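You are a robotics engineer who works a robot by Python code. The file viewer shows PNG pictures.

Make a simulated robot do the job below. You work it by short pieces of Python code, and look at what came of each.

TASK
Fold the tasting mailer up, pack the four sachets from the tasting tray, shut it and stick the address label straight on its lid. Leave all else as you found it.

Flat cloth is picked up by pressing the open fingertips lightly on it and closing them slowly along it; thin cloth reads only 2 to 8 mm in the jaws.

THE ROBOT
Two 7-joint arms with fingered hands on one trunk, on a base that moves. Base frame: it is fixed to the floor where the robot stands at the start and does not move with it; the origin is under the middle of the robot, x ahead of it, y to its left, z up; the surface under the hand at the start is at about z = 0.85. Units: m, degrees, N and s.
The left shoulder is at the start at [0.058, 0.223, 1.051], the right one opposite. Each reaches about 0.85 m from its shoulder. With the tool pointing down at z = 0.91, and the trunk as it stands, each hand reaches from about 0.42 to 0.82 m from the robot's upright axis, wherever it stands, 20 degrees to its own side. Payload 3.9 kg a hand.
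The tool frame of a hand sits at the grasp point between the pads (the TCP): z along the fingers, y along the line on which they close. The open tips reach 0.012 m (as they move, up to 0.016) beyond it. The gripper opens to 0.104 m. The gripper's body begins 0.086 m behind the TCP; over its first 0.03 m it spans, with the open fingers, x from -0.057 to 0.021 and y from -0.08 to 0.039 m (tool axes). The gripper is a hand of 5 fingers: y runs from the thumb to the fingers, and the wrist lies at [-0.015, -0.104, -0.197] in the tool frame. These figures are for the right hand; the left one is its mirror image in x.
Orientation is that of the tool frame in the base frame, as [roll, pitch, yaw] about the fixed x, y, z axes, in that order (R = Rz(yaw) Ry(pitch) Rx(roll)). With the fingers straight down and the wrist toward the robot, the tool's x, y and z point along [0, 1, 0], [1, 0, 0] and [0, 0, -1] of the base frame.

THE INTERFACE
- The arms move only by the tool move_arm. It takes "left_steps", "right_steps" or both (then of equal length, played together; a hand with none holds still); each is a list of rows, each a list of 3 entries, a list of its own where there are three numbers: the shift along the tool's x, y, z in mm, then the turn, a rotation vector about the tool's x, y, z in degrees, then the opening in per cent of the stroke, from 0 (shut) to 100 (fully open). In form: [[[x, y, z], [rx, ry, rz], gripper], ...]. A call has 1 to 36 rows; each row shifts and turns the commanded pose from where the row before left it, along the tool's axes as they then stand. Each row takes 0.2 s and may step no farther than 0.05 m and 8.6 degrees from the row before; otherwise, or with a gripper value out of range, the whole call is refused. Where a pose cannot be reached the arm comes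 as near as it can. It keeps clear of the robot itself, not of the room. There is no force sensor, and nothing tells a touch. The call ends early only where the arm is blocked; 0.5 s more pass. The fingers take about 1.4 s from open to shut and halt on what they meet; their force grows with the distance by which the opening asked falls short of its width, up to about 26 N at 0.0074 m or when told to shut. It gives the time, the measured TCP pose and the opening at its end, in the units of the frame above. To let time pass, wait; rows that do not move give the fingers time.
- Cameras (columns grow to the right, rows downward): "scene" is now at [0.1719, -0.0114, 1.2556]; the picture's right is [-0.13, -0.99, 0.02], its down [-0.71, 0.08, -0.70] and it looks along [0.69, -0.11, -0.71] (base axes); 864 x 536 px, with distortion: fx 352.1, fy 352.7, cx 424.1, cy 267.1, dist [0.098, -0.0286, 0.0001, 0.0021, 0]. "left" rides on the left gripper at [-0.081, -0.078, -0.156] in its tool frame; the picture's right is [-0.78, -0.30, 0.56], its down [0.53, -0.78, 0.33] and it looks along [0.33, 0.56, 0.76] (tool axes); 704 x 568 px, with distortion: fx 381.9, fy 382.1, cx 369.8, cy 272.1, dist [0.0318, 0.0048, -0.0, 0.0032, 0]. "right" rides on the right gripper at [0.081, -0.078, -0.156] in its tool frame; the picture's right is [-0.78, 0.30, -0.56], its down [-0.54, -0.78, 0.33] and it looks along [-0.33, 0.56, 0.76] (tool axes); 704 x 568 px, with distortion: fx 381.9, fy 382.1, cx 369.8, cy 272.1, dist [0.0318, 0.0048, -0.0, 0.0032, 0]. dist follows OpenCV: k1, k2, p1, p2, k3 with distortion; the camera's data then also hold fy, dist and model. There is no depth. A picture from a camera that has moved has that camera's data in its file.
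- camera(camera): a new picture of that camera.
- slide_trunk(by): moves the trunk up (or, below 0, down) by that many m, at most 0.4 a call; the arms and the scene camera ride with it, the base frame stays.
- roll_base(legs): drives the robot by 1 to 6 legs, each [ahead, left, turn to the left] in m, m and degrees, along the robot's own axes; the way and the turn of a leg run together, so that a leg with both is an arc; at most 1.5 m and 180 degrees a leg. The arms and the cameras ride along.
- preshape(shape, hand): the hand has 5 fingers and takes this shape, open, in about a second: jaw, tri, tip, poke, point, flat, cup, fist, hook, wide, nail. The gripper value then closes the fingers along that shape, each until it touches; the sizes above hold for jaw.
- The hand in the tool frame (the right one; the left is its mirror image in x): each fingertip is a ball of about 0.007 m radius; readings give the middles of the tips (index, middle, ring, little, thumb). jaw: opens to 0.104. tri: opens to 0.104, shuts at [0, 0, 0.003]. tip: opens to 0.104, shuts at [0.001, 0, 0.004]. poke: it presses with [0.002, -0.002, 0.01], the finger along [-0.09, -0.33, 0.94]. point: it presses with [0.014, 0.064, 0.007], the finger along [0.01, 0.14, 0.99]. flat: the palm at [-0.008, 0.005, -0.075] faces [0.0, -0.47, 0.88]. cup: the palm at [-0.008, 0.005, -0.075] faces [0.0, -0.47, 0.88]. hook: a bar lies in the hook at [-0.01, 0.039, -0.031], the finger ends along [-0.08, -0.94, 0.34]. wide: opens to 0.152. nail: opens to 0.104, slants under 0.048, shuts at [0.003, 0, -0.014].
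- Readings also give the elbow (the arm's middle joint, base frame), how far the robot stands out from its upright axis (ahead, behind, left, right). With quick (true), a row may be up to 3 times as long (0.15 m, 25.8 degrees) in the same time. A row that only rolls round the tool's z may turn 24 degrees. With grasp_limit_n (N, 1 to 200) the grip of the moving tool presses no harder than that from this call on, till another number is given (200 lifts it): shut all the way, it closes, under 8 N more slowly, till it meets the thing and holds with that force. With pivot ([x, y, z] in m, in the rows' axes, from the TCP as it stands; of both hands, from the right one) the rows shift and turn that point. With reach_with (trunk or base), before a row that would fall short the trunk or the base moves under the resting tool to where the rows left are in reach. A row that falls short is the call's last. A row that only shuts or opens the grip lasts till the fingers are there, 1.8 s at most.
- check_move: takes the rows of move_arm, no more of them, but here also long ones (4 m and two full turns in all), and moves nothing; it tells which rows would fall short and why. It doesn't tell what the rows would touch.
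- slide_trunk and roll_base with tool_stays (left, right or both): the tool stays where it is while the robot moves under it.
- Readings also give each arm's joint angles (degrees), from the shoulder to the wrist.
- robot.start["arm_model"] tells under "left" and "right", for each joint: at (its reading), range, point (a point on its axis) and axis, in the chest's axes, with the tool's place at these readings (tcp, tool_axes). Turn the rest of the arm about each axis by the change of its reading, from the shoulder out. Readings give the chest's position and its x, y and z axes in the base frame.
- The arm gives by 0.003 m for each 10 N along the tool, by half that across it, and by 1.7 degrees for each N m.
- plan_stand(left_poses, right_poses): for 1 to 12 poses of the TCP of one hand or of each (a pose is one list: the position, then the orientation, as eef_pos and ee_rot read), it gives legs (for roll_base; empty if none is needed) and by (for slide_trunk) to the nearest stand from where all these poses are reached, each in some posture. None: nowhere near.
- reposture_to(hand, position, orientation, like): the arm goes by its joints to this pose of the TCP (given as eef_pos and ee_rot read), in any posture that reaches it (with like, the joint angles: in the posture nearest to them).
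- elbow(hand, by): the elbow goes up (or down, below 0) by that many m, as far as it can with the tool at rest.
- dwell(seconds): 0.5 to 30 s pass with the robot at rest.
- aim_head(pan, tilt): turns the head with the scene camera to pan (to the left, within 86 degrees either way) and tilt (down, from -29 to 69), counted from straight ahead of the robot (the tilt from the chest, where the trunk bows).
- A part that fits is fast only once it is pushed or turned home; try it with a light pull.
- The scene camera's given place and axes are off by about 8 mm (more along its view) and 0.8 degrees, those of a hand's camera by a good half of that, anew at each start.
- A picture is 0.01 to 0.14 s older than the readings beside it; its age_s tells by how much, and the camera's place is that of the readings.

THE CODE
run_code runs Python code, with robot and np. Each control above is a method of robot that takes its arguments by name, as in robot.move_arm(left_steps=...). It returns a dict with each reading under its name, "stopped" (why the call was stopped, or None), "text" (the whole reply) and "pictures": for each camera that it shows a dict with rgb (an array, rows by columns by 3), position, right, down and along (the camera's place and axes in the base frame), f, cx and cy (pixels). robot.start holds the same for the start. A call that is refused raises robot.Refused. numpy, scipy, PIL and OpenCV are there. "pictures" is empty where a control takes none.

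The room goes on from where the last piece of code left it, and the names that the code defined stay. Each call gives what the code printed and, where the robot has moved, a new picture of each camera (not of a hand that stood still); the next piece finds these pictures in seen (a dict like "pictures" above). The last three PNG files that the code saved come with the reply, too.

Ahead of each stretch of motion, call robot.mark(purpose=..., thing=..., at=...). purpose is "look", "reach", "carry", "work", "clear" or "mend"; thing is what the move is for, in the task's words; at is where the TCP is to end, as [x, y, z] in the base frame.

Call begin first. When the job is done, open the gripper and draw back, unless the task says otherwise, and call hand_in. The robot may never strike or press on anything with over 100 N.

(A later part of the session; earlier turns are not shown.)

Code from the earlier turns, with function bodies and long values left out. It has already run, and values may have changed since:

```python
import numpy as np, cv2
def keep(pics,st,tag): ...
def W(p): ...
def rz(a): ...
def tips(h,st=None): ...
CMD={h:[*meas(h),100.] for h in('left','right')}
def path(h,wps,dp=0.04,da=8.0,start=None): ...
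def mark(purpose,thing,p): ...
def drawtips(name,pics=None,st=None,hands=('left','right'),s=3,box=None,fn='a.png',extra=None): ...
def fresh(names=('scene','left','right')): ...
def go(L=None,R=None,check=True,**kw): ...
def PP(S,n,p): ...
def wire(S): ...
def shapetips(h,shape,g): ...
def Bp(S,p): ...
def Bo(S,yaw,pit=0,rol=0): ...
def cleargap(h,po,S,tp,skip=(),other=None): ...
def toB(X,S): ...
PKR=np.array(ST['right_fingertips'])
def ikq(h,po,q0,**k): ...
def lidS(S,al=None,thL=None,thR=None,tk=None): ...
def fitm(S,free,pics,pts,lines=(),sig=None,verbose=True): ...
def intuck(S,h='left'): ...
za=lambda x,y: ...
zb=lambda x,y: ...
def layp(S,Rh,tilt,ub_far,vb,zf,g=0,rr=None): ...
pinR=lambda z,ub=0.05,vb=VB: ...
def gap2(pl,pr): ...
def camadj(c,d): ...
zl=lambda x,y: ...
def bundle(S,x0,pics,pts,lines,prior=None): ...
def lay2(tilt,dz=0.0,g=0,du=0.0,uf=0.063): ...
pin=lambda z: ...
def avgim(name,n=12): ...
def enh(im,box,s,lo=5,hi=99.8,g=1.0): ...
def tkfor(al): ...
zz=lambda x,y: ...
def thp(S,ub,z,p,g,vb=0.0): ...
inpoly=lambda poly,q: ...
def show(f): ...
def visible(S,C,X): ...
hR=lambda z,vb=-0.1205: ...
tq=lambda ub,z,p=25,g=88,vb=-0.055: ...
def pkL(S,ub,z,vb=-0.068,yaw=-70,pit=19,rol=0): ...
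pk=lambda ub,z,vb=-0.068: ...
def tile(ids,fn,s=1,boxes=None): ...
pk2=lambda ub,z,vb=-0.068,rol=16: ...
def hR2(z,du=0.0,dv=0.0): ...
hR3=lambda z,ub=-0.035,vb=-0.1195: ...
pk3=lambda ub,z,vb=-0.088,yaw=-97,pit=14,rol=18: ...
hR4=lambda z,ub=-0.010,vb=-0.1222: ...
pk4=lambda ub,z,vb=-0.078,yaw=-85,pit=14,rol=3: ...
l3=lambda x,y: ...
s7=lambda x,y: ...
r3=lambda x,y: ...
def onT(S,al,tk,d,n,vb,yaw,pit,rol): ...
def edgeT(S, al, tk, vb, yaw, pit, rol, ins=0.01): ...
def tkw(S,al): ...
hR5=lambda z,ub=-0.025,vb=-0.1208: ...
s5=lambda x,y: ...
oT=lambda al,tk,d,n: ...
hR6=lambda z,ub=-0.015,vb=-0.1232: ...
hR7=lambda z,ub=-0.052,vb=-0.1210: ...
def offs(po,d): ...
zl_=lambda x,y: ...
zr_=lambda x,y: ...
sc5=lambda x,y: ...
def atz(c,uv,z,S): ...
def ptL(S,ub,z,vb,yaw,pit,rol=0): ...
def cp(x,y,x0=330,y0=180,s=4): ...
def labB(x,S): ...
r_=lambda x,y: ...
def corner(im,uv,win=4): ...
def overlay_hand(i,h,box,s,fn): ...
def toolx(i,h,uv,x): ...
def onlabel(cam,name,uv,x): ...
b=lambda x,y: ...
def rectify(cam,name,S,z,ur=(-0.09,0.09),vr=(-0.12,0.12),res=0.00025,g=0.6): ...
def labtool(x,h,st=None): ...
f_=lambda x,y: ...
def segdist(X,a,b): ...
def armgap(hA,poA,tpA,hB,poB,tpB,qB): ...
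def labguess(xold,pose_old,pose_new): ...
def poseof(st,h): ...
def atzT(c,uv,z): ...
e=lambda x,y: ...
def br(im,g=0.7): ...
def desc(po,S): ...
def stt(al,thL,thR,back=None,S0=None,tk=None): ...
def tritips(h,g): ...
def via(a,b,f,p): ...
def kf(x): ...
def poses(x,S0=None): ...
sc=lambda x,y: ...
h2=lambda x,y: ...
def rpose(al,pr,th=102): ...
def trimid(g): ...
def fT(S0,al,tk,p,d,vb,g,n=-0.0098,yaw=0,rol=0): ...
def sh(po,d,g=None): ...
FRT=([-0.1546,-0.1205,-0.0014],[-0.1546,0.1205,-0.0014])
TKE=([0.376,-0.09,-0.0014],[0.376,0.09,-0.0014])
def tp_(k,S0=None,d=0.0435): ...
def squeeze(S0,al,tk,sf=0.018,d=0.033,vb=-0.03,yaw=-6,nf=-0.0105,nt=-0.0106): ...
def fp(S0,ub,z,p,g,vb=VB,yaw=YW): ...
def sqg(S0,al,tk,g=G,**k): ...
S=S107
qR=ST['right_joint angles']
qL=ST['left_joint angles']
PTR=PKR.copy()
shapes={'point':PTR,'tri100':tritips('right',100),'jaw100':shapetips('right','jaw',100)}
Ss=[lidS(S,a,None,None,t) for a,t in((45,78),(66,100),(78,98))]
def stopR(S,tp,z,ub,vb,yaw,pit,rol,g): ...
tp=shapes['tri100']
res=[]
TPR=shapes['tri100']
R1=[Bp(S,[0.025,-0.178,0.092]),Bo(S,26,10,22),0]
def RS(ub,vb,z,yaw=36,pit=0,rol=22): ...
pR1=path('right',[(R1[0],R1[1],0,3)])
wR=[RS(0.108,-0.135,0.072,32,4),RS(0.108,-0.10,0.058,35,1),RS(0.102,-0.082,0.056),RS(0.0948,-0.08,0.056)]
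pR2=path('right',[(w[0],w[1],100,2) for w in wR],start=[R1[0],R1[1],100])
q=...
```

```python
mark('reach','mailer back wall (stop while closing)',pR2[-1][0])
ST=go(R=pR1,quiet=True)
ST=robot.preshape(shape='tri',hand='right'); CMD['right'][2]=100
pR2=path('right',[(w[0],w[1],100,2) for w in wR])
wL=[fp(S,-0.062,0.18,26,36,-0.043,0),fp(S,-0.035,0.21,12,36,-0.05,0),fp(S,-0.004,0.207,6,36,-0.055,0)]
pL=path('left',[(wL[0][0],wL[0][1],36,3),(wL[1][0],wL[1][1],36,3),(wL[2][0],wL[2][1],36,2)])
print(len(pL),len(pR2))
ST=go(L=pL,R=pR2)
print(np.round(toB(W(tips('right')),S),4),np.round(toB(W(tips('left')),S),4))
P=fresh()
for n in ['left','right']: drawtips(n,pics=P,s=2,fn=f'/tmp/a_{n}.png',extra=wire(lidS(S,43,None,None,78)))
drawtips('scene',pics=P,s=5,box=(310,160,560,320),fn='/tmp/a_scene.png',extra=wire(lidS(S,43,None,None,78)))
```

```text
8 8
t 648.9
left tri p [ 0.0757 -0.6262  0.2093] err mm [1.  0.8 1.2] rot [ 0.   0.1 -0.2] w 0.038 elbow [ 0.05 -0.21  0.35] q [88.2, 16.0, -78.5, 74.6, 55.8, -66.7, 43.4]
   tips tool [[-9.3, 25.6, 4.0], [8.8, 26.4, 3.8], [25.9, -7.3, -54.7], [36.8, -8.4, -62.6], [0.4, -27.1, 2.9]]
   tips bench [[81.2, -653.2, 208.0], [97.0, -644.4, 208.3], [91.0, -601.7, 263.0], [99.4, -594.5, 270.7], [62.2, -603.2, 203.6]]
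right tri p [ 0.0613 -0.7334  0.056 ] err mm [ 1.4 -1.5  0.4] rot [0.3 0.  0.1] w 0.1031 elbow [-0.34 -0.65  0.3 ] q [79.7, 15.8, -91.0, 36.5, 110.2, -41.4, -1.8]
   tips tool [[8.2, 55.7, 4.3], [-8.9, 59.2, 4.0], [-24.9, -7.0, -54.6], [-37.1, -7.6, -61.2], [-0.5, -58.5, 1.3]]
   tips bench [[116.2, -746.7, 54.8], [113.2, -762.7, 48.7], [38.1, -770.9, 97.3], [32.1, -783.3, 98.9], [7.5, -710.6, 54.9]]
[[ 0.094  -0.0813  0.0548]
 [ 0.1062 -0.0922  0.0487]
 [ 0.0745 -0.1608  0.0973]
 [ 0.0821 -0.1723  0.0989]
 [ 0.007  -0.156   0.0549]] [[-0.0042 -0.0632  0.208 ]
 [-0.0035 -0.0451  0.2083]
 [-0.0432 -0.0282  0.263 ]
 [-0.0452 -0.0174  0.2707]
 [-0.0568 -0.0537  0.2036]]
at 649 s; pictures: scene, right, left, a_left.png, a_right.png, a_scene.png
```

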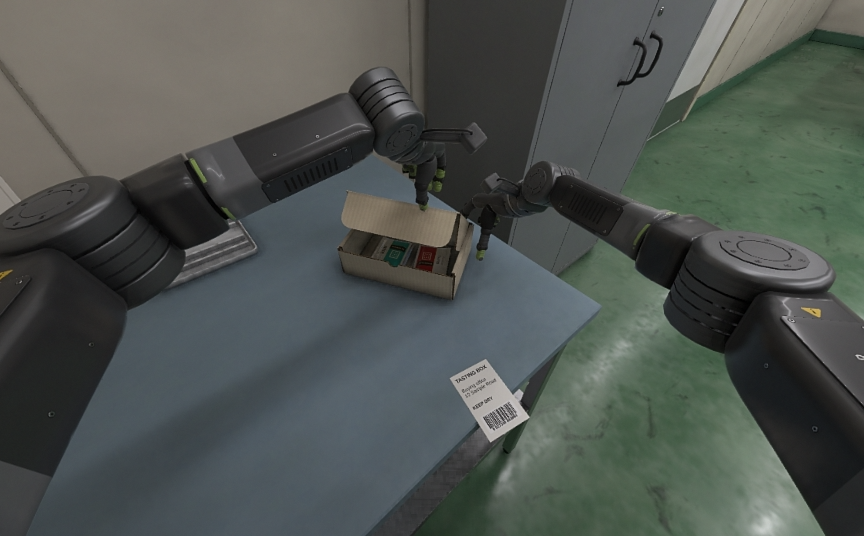

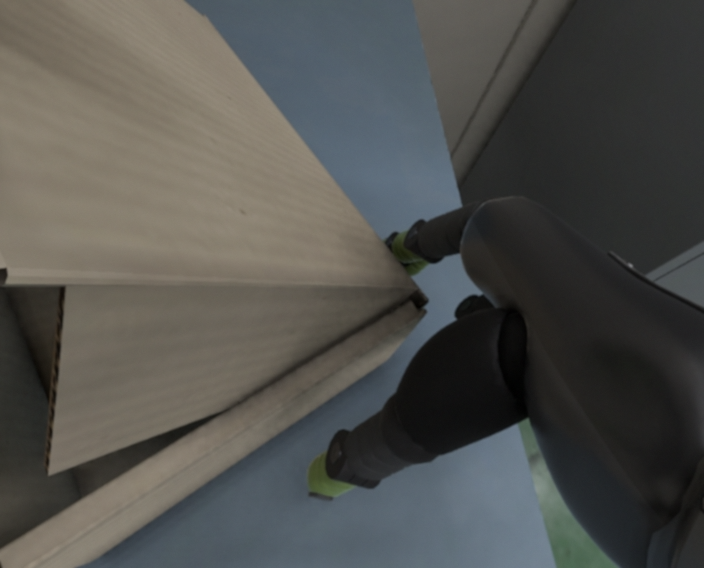

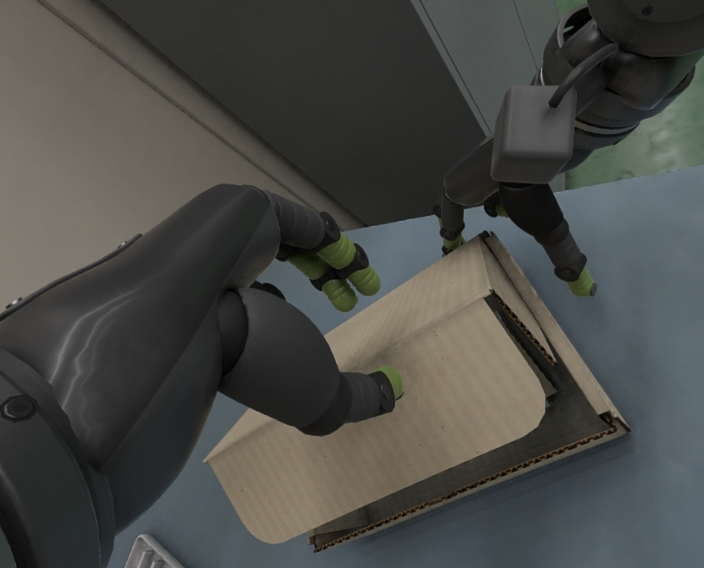

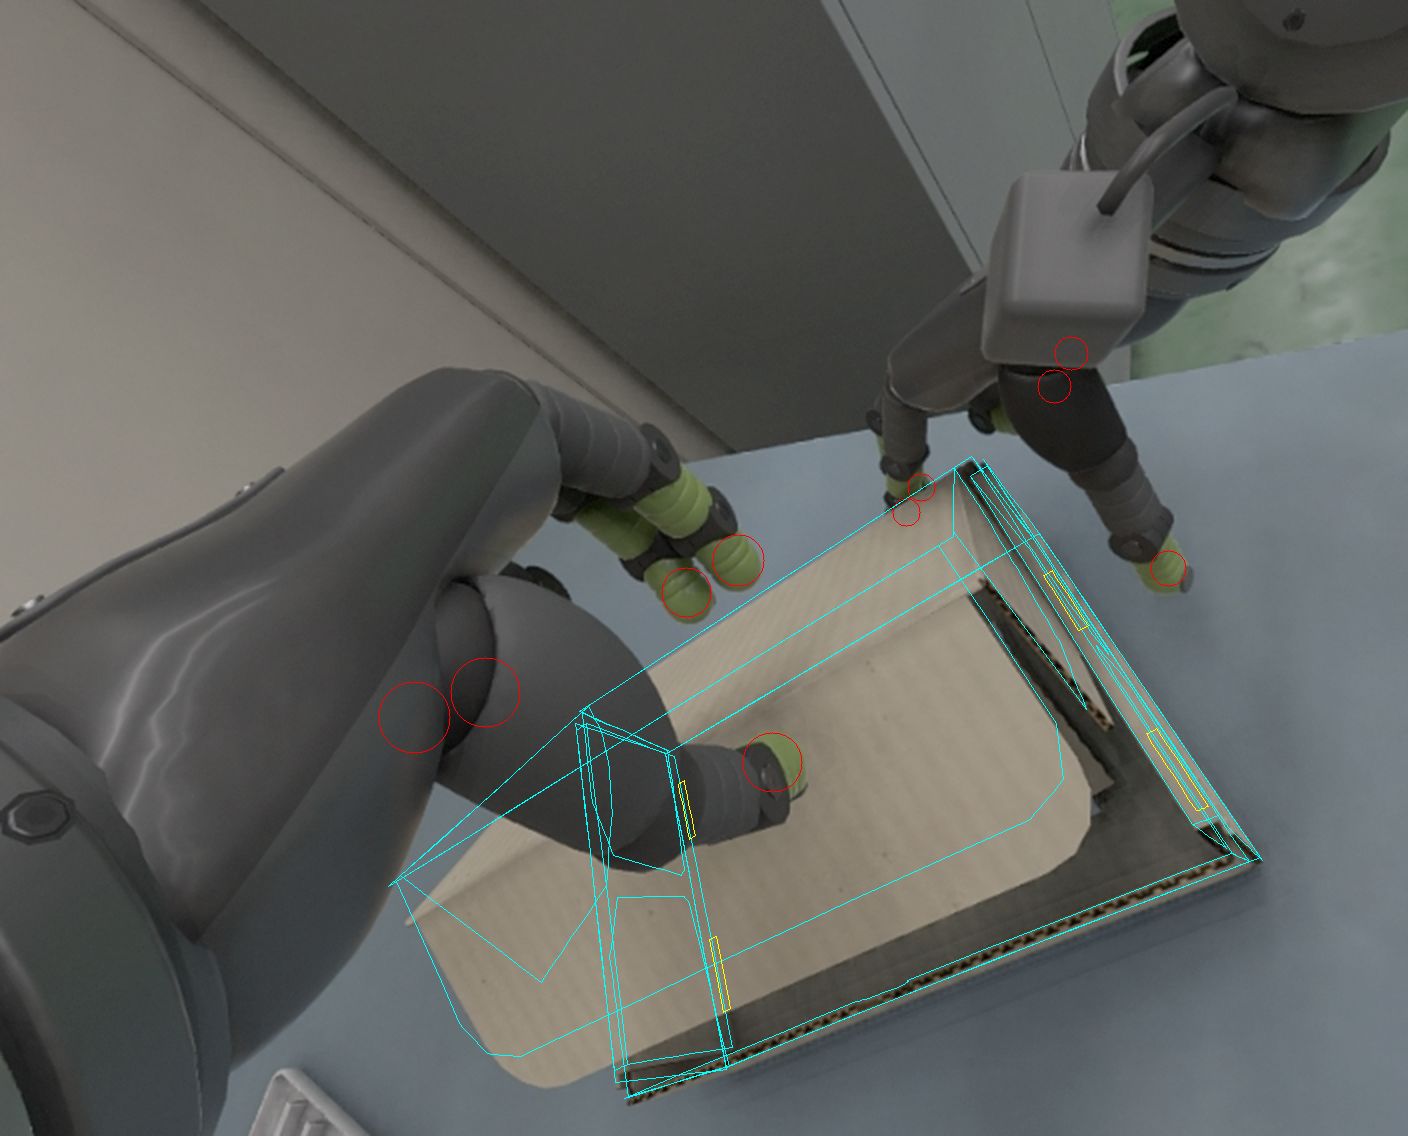

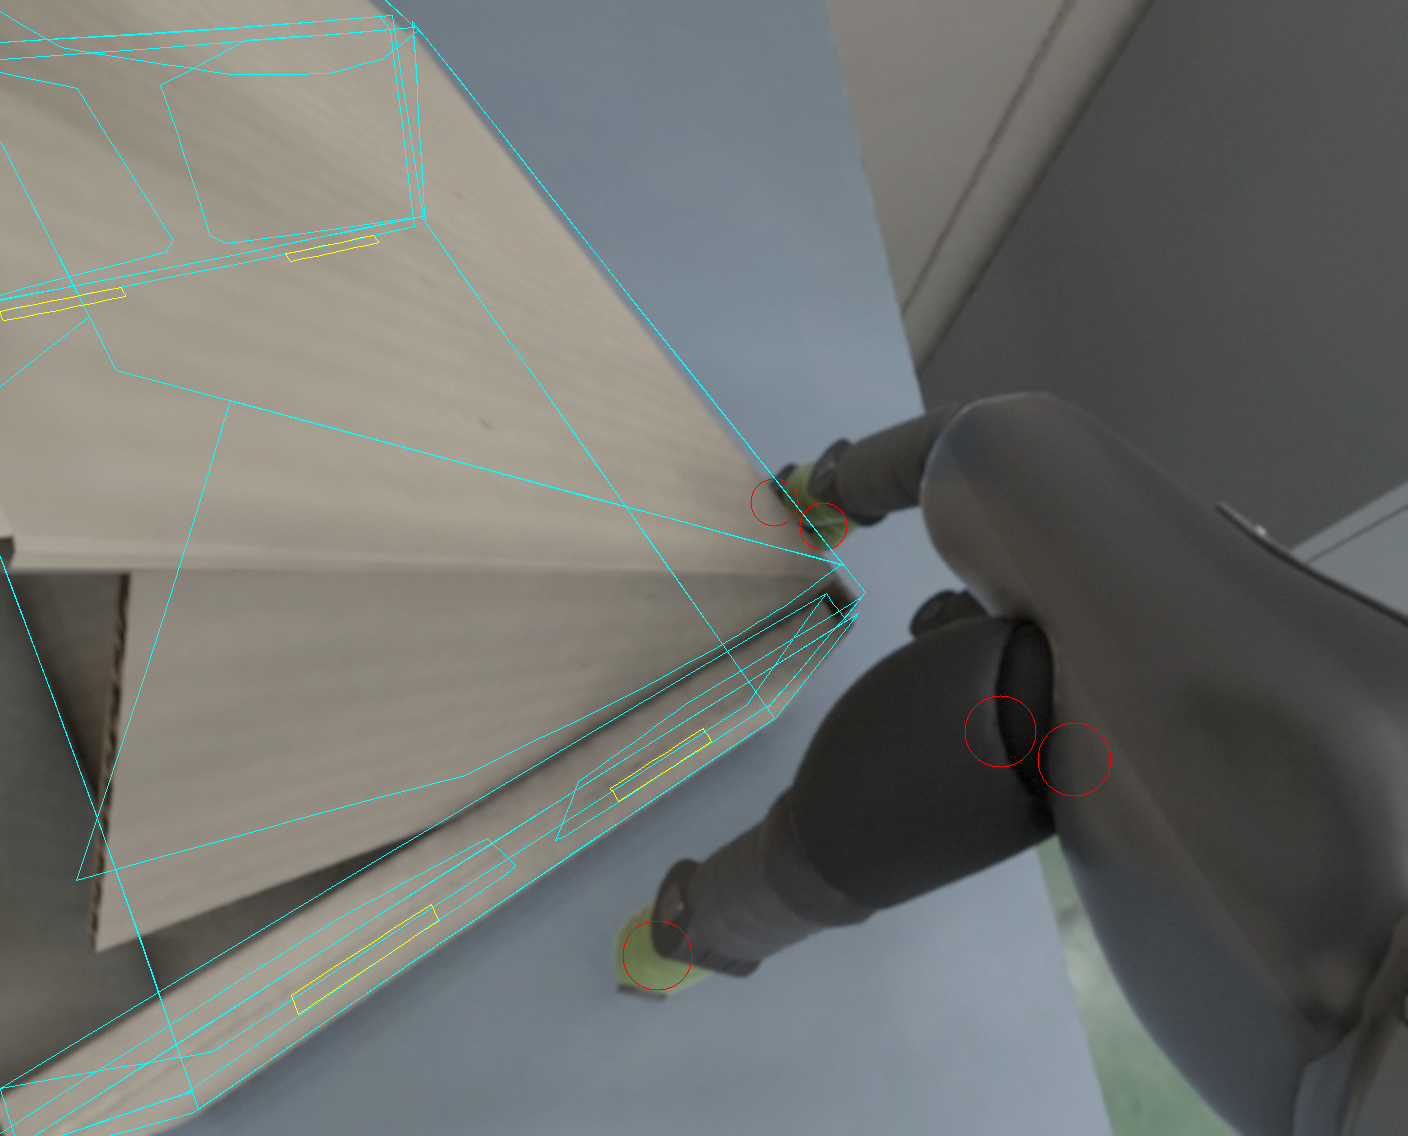

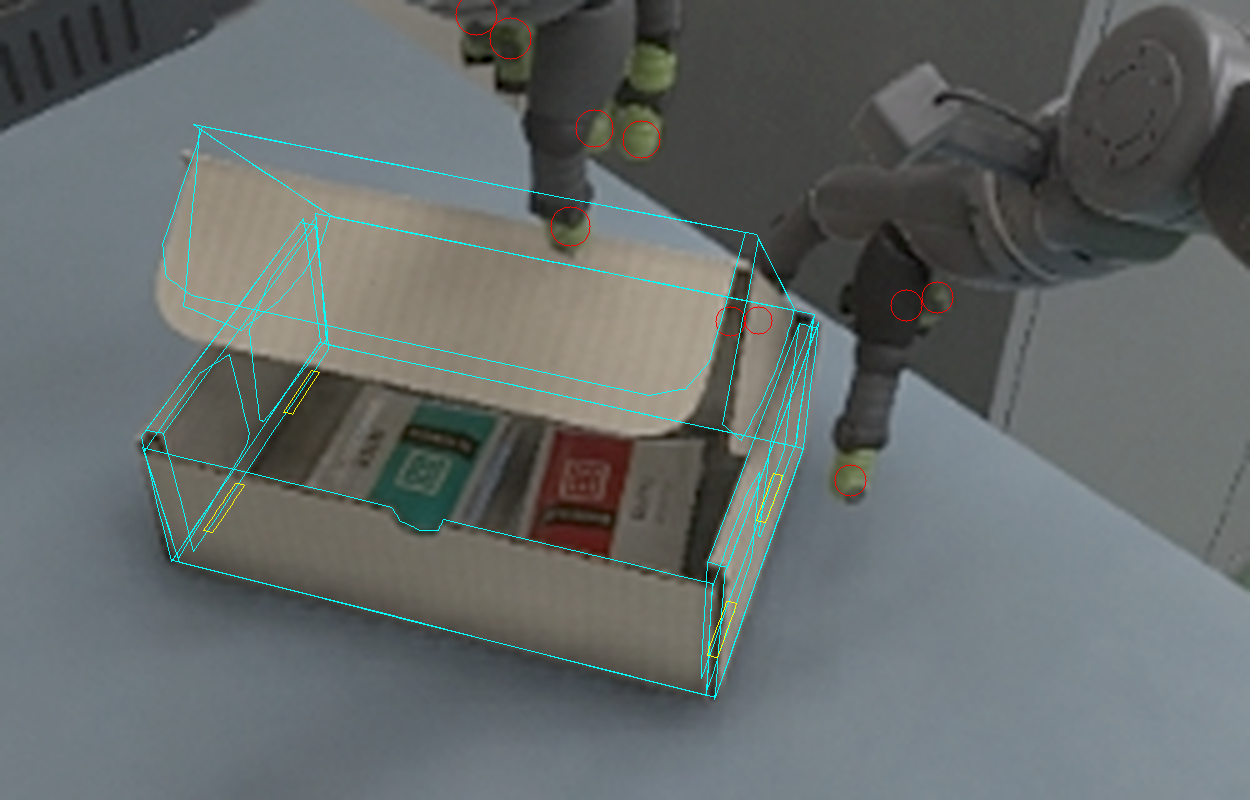

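```python
keep(P,ST,'regrip')
def s5(x,y,x0=310,y0=160): return cp(x,y,x0,y0,5)
print(FRT,TKE)
pts=[('left','lid',[0.309,-0.112,0],h2(988,580)),('left','lid',[0.309,0.112,0],h2(408,921)),('scene','lid',[0.309,0.112,0],s5(184,154)),('scene','lid',[0.309,-0.112,0],s5(748,263))]
lines=[('left',*TKE,h2(800,981)),('left',*TKE,h2(950,912)),('left',*TKE,h2(620,1066)),('scene',*TKE,s5(400,385)),('scene',*TKE,s5(600,428)),
('left',*FRT,h2(750,1058)),('left',*FRT,h2(1150,898)),('scene',*FRT,s5(250,472)),('scene',*FRT,s5(600,557))]
S108=fitm(lidS(S,49,None,None,78),['u','v','lid','tuck'],P,pts,lines,sig={'u':1.5,'v':1.5})
print(S108['lid']-90+S108['back'])
```

```text
([-0.1546, -0.1205, -0.0014], [-0.1546, 0.1205, -0.0014]) ([0.376, -0.09, -0.0014], [0.376, 0.09, -0.0014])
Traceback (most recent call last):
  File "code492", line 8, in <module>
    S108=fitm(lidS(S,49,None,None,78),['u','v','lid','tuck'],P,pts,lines,sig={'u':1.5,'v':1.5})
  File "code267", line 14, in fitm
    s=least_squares(res,x0,loss='soft_l1',f_scale=1.5); S=dict(S); S.update(zip(free,s.x*sc))
  File "code267", line 8, in res
    for n,pn,qa,qb,uv in lines:
        ^^^^^^^^^^^^^
ValueError: not enough values to unpack (expected 5, got 4)
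at 649 s; pictures: none, as the robot has not moved
```

```python
TK=('tuck',*TKE); FR=('front',*FRT)
lines=[('left',*TK,h2(800,981)),('left',*TK,h2(950,912)),('left',*TK,h2(620,1066)),('scene',*TK,s5(400,385)),('scene',*TK,s5(600,428)),
('left',*FR,h2(750,1058)),('left',*FR,h2(1150,898)),('scene',*FR,s5(250,472)),('scene',*FR,s5(600,557))]
S108=fitm(lidS(S,49,None,None,78),['u','v','lid','tuck'],P,pts,lines,sig={'u':1.5,'v':1.5})
print(S108['lid']-90+S108['back'])
for a,t in ((48,78),(50,80),(53,92),(57,103),(61,105),(66,104),(70,102),(74,99)):
    po,s,p_,F,Th=squeeze(S108,a,t,vb=-0.058,yaw=0,d=0.035)
    tip=toB(W(PP(s,'tuck',[0.376,0,-0.0028])),S108)
    print(a,t,round(p_),round(po[2]),np.round(F,3),np.round(Th,3),np.round(tip,3),cleargap('left',po,s,tritips('left',po[2]),skip=[('index3','lid'),('middle3','lid'),('thumb3','tuck')]))
```

```text
[-1.3, 0.9, 1.7, -0.4, 0.1, 1.1, -0.1, 1.8, -0.8, 1.2, -3.3, -0.9, -0.7, -1.4, -0.9, 1.3, 1.0]
{'u': (0.1369, 0.8), 'v': (-0.6232, 0.7), 'lid': (52.2, 0.4), 'tuck': (75.0, 2.1)}
47.782212764587584
48 78 9 39 [-0.009 -0.058  0.174] [-0.064 -0.058  0.166] [-0.085 -0.     0.141] (13, 'index3|tuck')
50 80 12 39 [-0.012 -0.058  0.171] [-0.066 -0.058  0.16 ] [-0.086  0.     0.133] (13, 'index3|tuck')
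53 92 23 37 [-0.017 -0.058  0.165] [-0.067 -0.058  0.145] [-0.079  0.     0.115] (14, 'index3|tuck')
57 103 34 35 [-0.023 -0.058  0.158] [-0.066 -0.058  0.13 ] [-0.07  -0.     0.097] (14, 'index3|tuck')
61 105 40 34 [-0.029 -0.058  0.15 ] [-0.068 -0.058  0.118] [-0.069 -0.     0.085] (14, 'index3|tuck')
66 104 44 35 [-0.035 -0.058  0.14 ] [-0.072 -0.058  0.105] [-0.07   0.     0.072] (14, 'index3|tuck')
70 102 47 35 [-0.039 -0.058  0.131] [-0.075 -0.058  0.095] [-0.072 -0.     0.062] (14, 'index3|tuck')
74 99 49 36 [-0.043 -0.058  0.123] [-0.078 -0.058  0.084] [-0.074 -0.     0.051] (5, 'thumb3|front')
at 649 s; pictures: none, as the robot has not moved
```

```python
S=S108; Rb=rz(S['yaw'])
mark('work','mailer tuck flap and lid',sqg(S,74,99,g=36,vb=-0.058,yaw=0,d=0.035)[0])
ws=[sqg(S,a,t,g=36,vb=-0.058,yaw=0,d=0.035) for a,t in ((46,76),(50,82),(53,92),(56,101),(60,105))]
pL=path('left',[(w[0],w[1],36,2) for w in ws],da=6)
print(len(pL))
ST=go(L=pL)
print(np.round(toB(W(tips('right')),S),4)[[0,4]],np.round(toB(W(tips('left')),S),4)[[0,1,4]])
P=fresh(); Sx=lidS(S,60,None,None,105)
for n in ['left','right']: drawtips(n,pics=P,s=2,fn=f'/tmp/a_{n}.png',extra=wire(Sx))
drawtips('scene',pics=P,s=5,box=(310,160,560,320),fn='/tmp/a_scene.png',extra=wire(Sx))
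```

```text
10
t 651.5
left tri p [ 0.0613 -0.6086  0.1383] err mm [ 0.1  1.8 -0.8] rot [ 0.2 -0.   0.2] w 0.038 elbow [ 0.05 -0.13  0.24] q [66.1, 27.5, -81.0, 98.2, -3.6, -52.2, 78.1]
   tips tool [[-9.3, 25.6, 4.0], [8.8, 26.4, 3.8], [25.9, -7.3, -54.7], [36.8, -8.4, -62.6], [0.8, -25.4, 4.3]]
   tips bench [[64.9, -632.7, 151.1], [80.7, -623.8, 151.8], [63.1, -561.2, 176.6], [69.5, -550.6, 182.1], [53.2, -593.4, 119.1]]
right tri p [ 0.0608 -0.7331  0.0556] err mm [ 0.8 -1.2  0. ] rot [0.2 0.  0.2] w 0.1009 elbow [-0.34 -0.65  0.3 ] q [79.6, 15.7, -91.0, 36.3, 110.3, -41.5, -1.9]
   tips tool [[9.1, 59.8, 1.2], [-8.9, 59.2, 4.0], [-24.9, -7.0, -54.6], [-37.1, -7.6, -61.2], [0.3, -60.3, 2.1]]
   tips bench [[119.3, -748.4, 57.6], [112.6, -762.5, 48.3], [37.5, -770.5, 96.9], [31.5, -783.0, 98.5], [5.7, -708.5, 54.1]]
[[ 0.0982 -0.0796  0.0576]
 [ 0.0056 -0.1564  0.0541]] [[-0.0289 -0.0666  0.1511]
 [-0.0284 -0.0485  0.1518]
 [-0.0686 -0.0563  0.1191]]
at 652 s; pictures: scene, left, a_left.png, a_right.png, a_scene.png
```

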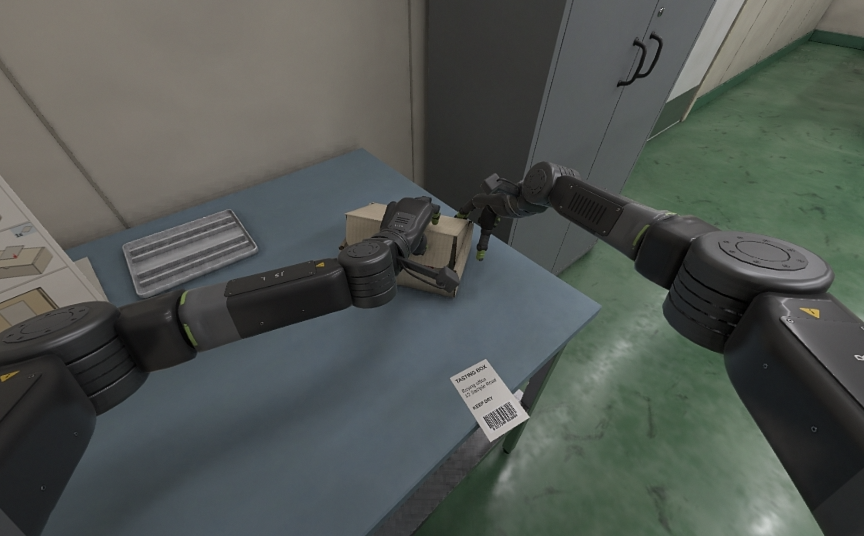

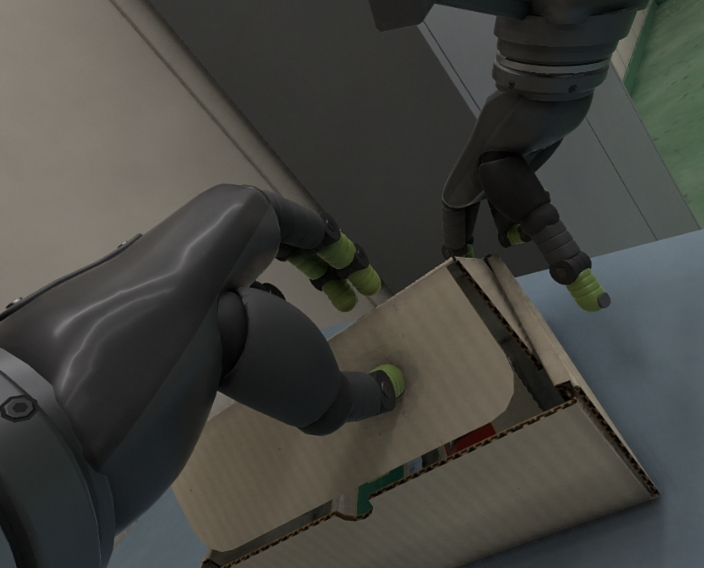

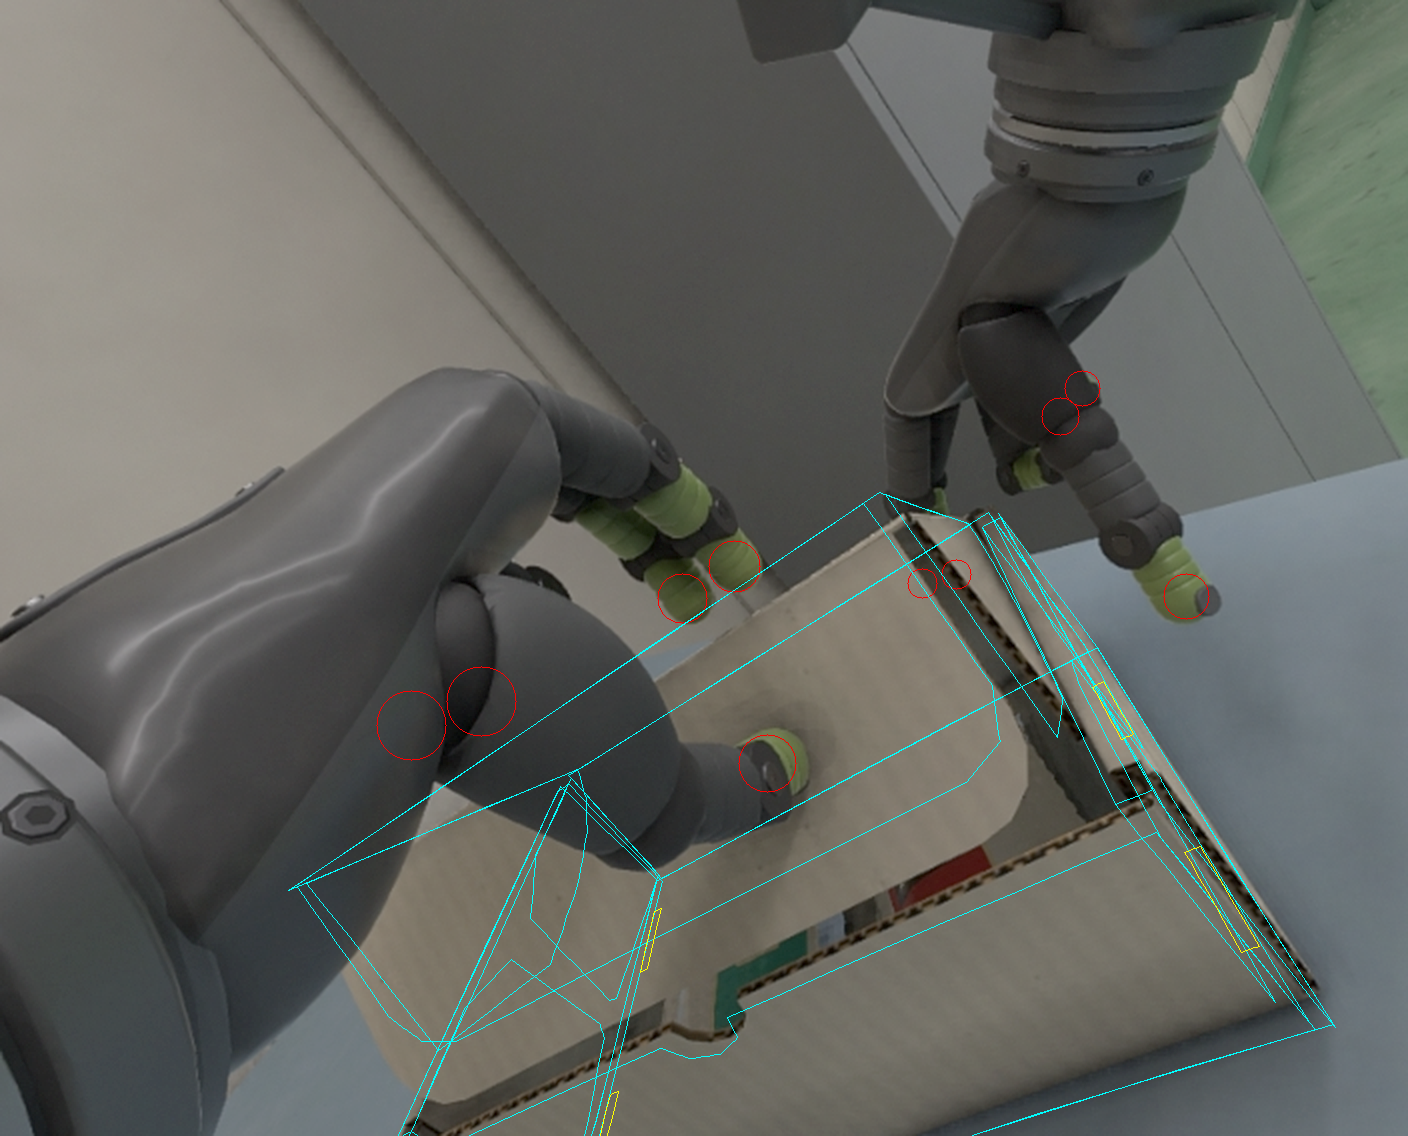

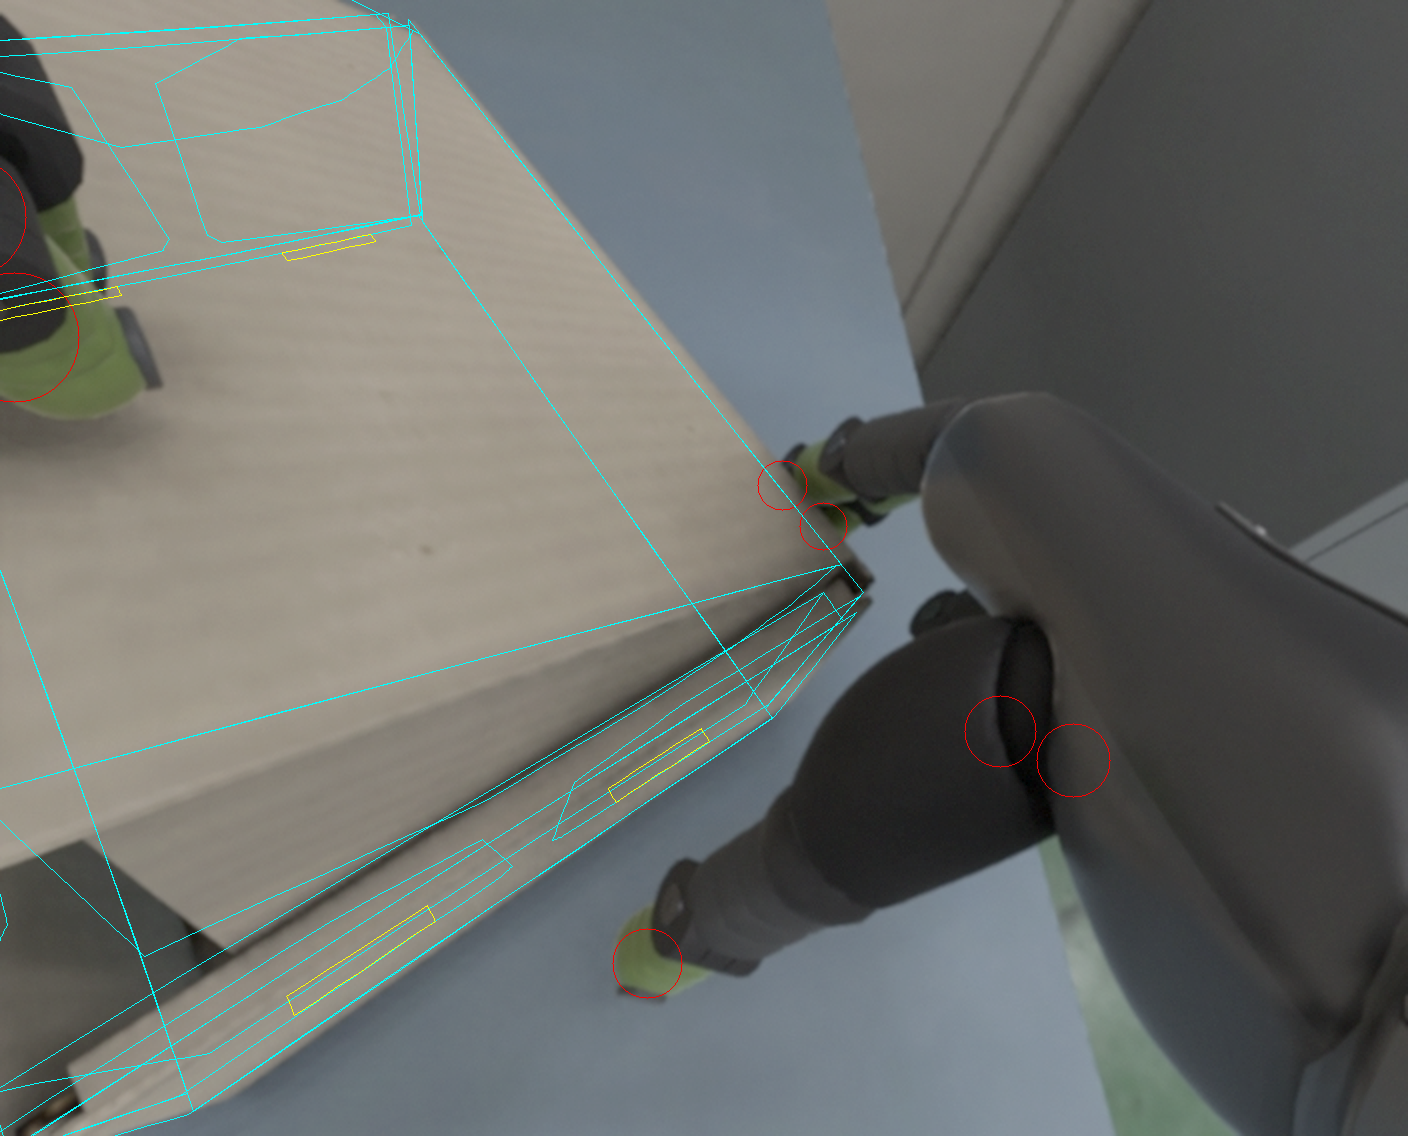

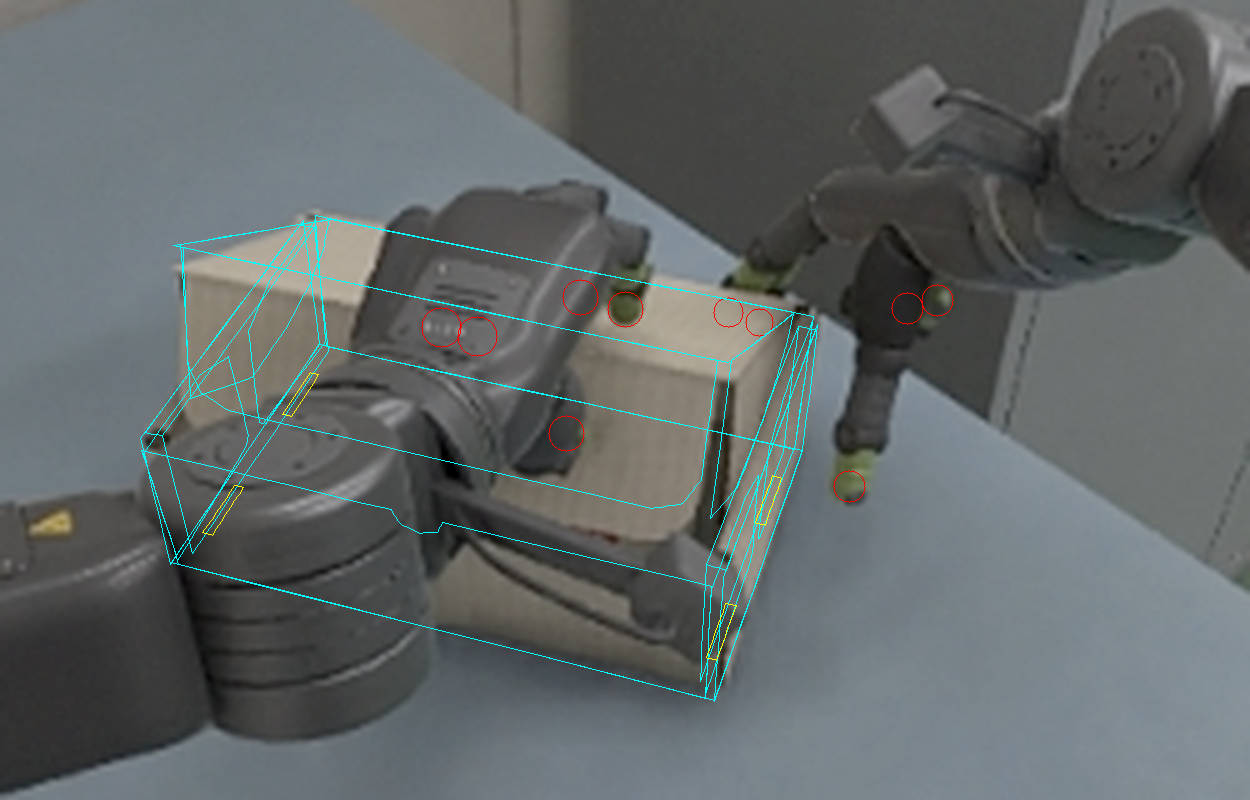

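```python
keep(P,ST,'sq1')
pts=[('left','lid',[0.309,-0.112,-0.002],h2(906,514)),('scene','lid',[0.309,0.112,-0.002],s5(175,269)),('scene','lid',[0.309,-0.112,-0.002],s5(731,379)),
     ('left','front',[-0.0797,-0.1205,-0.002],h2(1305,992))]
lines=[('left',*TK,h2(800,931)),('left',*TK,h2(950,856)),('left',*TK,h2(560,1052)),('scene',*TK,s5(600,527)),
('left',*FR,h2(580,1069)),('left',*FR,h2(850,948)),('left',*FR,h2(1100,829)),
('right','lid',[0.1545,-0.112,-0.002],[0.309,-0.112,-0.002],h2(100,830)),('right','lid',[0.1545,-0.112,-0.002],[0.309,-0.112,-0.002],h2(500,680))]
S109=fitm(lidS(S,65,None,None,95),['u','v','yaw','lid','tuck'],P,pts,lines)
print(S109['lid']-90+S109['back'],np.round(toB(W(PP(S109,'tuck',[0.376,0,-0.0028])),S109),4), np.round(toB(W([S109['u'],S109['v'],0]),S108),4))
print(intuck(S109)); print(np.round(toB(W(tips('left')),S109),4)[[0,1,4]])
drawtips('left',pics=P,s=2,fn='/tmp/a_left.png',extra=wire(S109))
```

```text
[4.7, 0.6, 1.5, 0.4, 1.1, 0.4, 4.2, 1.9, -0.5, 0.3, -0.8, 0.5, 1.4, -2.8, -1.6, -3.3, -1.2]
{'u': (0.1386, 0.6), 'v': (-0.6293, 1.0), 'yaw': (-57.7, 0.5), 'lid': (69.5, 0.4), 'tuck': (91.3, 2.7)}
65.07062438029908 [-0.0841 -0.      0.0797] [ 0.0061 -0.0017  0.    ]
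[[-17.4, -64.1, 12.2], [-18.5, -46.0, 12.8], [-16.2, -27.4, -54.3], [-19.0, -16.4, -61.6], [27.7, -53.0, -11.2]]
[[-0.0365 -0.0641  0.1511]
 [-0.0355 -0.046   0.1518]
 [-0.0759 -0.053   0.1191]]
at 652 s; pictures: a_left.png
```

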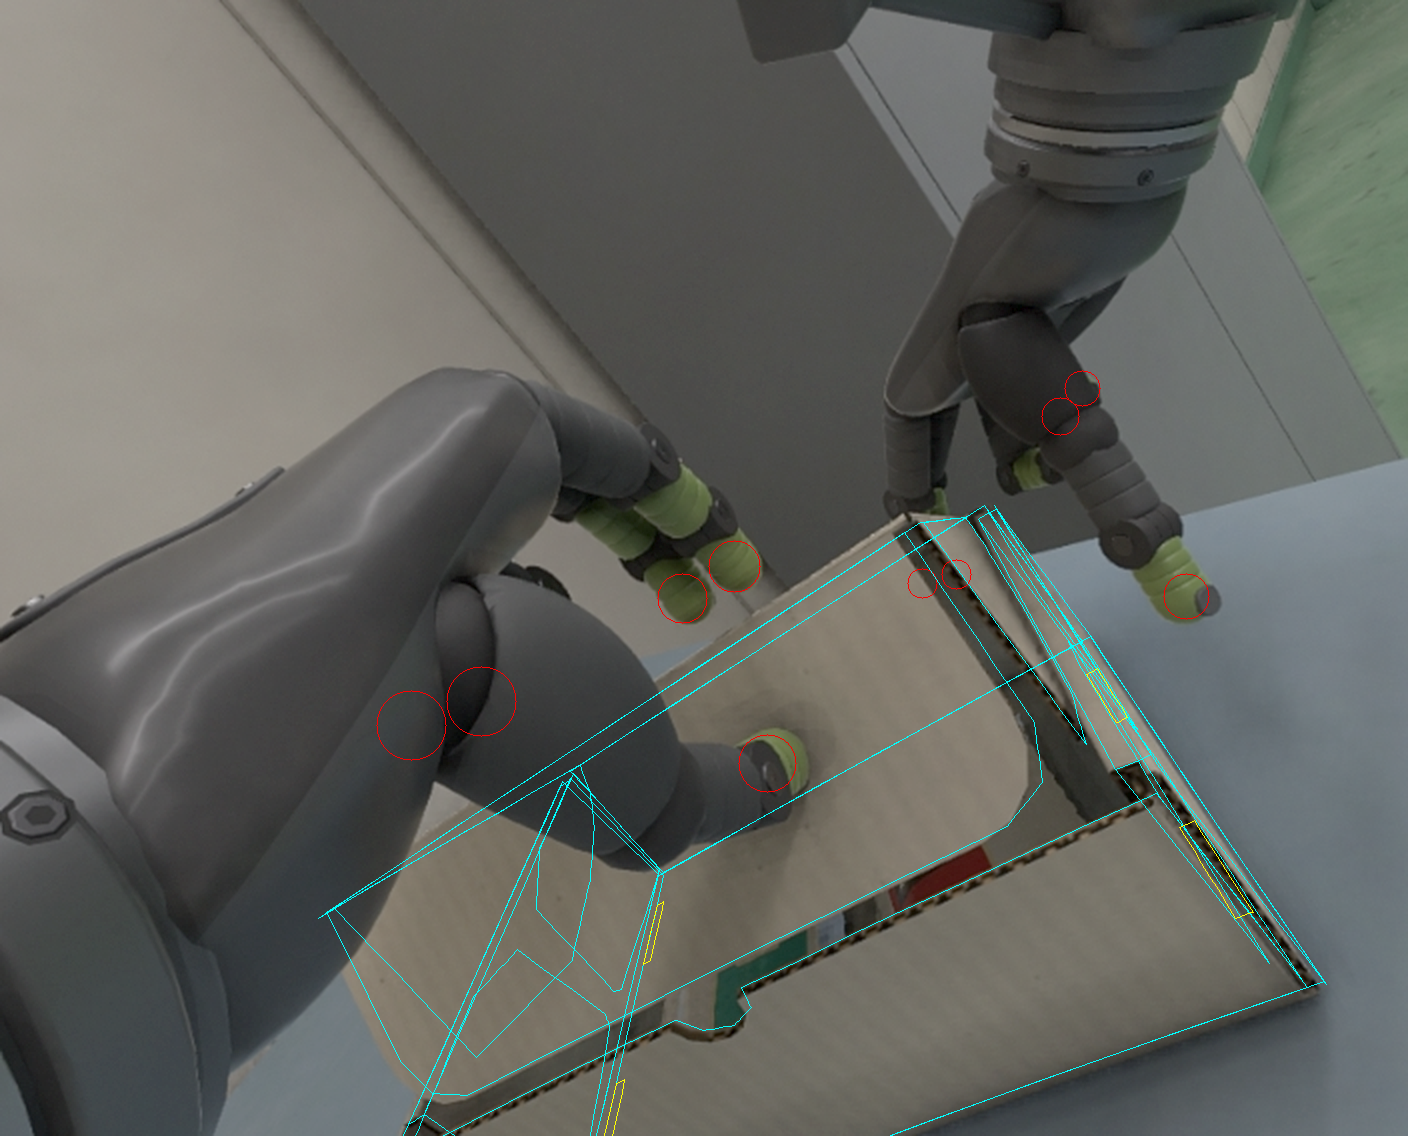

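```python
S=S109; Rb=rz(S['yaw'])
def thT(S0,al,tk,p,d=0.028,vb=-0.053,g=36,yaw=-1.3,du=0.0):
    s=lidS(S0,al,None,None,tk); X=PP(s,'tuck',[0.309+d,vb,-0.0108])+rz(S0['yaw'])@[du,0,0]; R_=Bo(S0,yaw,p)
    return [X-R_@tritips('left',g)[4],R_,g]
print(desc(CMD['left'],S),desc(thT(S,65,91.3,39),S))
ws=[thT(S,65,102,41,du=0.002),thT(S,68,103,43,du=0.002),thT(S,73,100,47,du=0.002)]
for w,(a,t) in zip(ws,((65,102),(68,103),(73,100))): print(desc(w,S),cleargap('left',w,lidS(S,a,None,None,t),tritips('left',36),skip=[('thumb3','tuck')]),np.round(toB(W(w[0]+tritips('left',36)@w[1].T),S),3)[[0,4]].tolist())
pL=path('left',[(w[0],w[1],36,2) for w in ws],da=6)
ST=go(L=pL)
P=fresh(); Sx=lidS(S,73,None,None,100)
drawtips('left',pics=P,s=2,fn='/tmp/a_left.png',extra=wire(Sx))
drawtips('scene',pics=P,s=5,box=(310,160,560,320),fn='/tmp/a_scene.png',extra=wire(Sx))
```

```text
p [-57, -55, 139] x [0.02, 1.0, 0.0] z [0.63, -0.01, -0.78] p [-57, -53, 138] x [0.02, 1.0, 0.0] z [0.63, -0.01, -0.78]
p [-51, -53, 135] x [0.02, 1.0, 0.0] z [0.66, -0.01, -0.75] (9, 'index3|lid') [[-0.029, -0.062, 0.149], [-0.069, -0.053, 0.115]]
p [-53, -53, 127] x [0.02, 1.0, 0.0] z [0.68, -0.02, -0.73] (8, 'middle3|lid') [[-0.032, -0.062, 0.142], [-0.071, -0.053, 0.107]]
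p [-58, -53, 115] x [0.02, 1.0, 0.0] z [0.73, -0.02, -0.68] (8, 'middle3|lid') [[-0.038, -0.062, 0.131], [-0.074, -0.053, 0.094]]
t 653.3
left tri p [ 0.0619 -0.6071  0.1159] err mm [-0.5  1.6  1. ] rot [ 0.3 -0.   0. ] w 0.0381 elbow [ 0.03 -0.12  0.19] q [57.1, 27.4, -78.4, 96.3, -23.3, -48.1, 86.7]
   tips tool [[-9.3, 25.6, 4.0], [8.8, 26.4, 3.8], [25.9, -7.3, -54.7], [36.8, -8.4, -62.6], [1.9, -27.2, 3.1]]
   tips bench [[64.5, -629.4, 131.8], [80.2, -620.4, 132.5], [61.1, -555.3, 148.1], [67.1, -544.1, 152.7], [55.1, -592.0, 94.0]]
right tri p [ 0.0608 -0.7345  0.0551] err mm [ 0.8 -2.6 -0.5] rot [0.1 0.  0.3] w 0.1009 elbow [-0.34 -0.65  0.3 ] q [79.6, 15.7, -91.0, 36.1, 110.3, -41.4, -1.8]
   tips tool [[8.3, 53.9, 3.8], [-8.9, 59.2, 4.0], [-24.9, -7.0, -54.6], [-37.1, -7.6, -61.2], [0.3, -60.3, 2.1]]
   tips bench [[113.9, -747.4, 54.5], [112.5, -764.0, 47.9], [37.3, -771.8, 96.4], [31.3, -784.3, 98.0], [5.8, -709.8, 53.5]]
at 654 s; pictures: scene, left, a_left.png, a_scene.png
```

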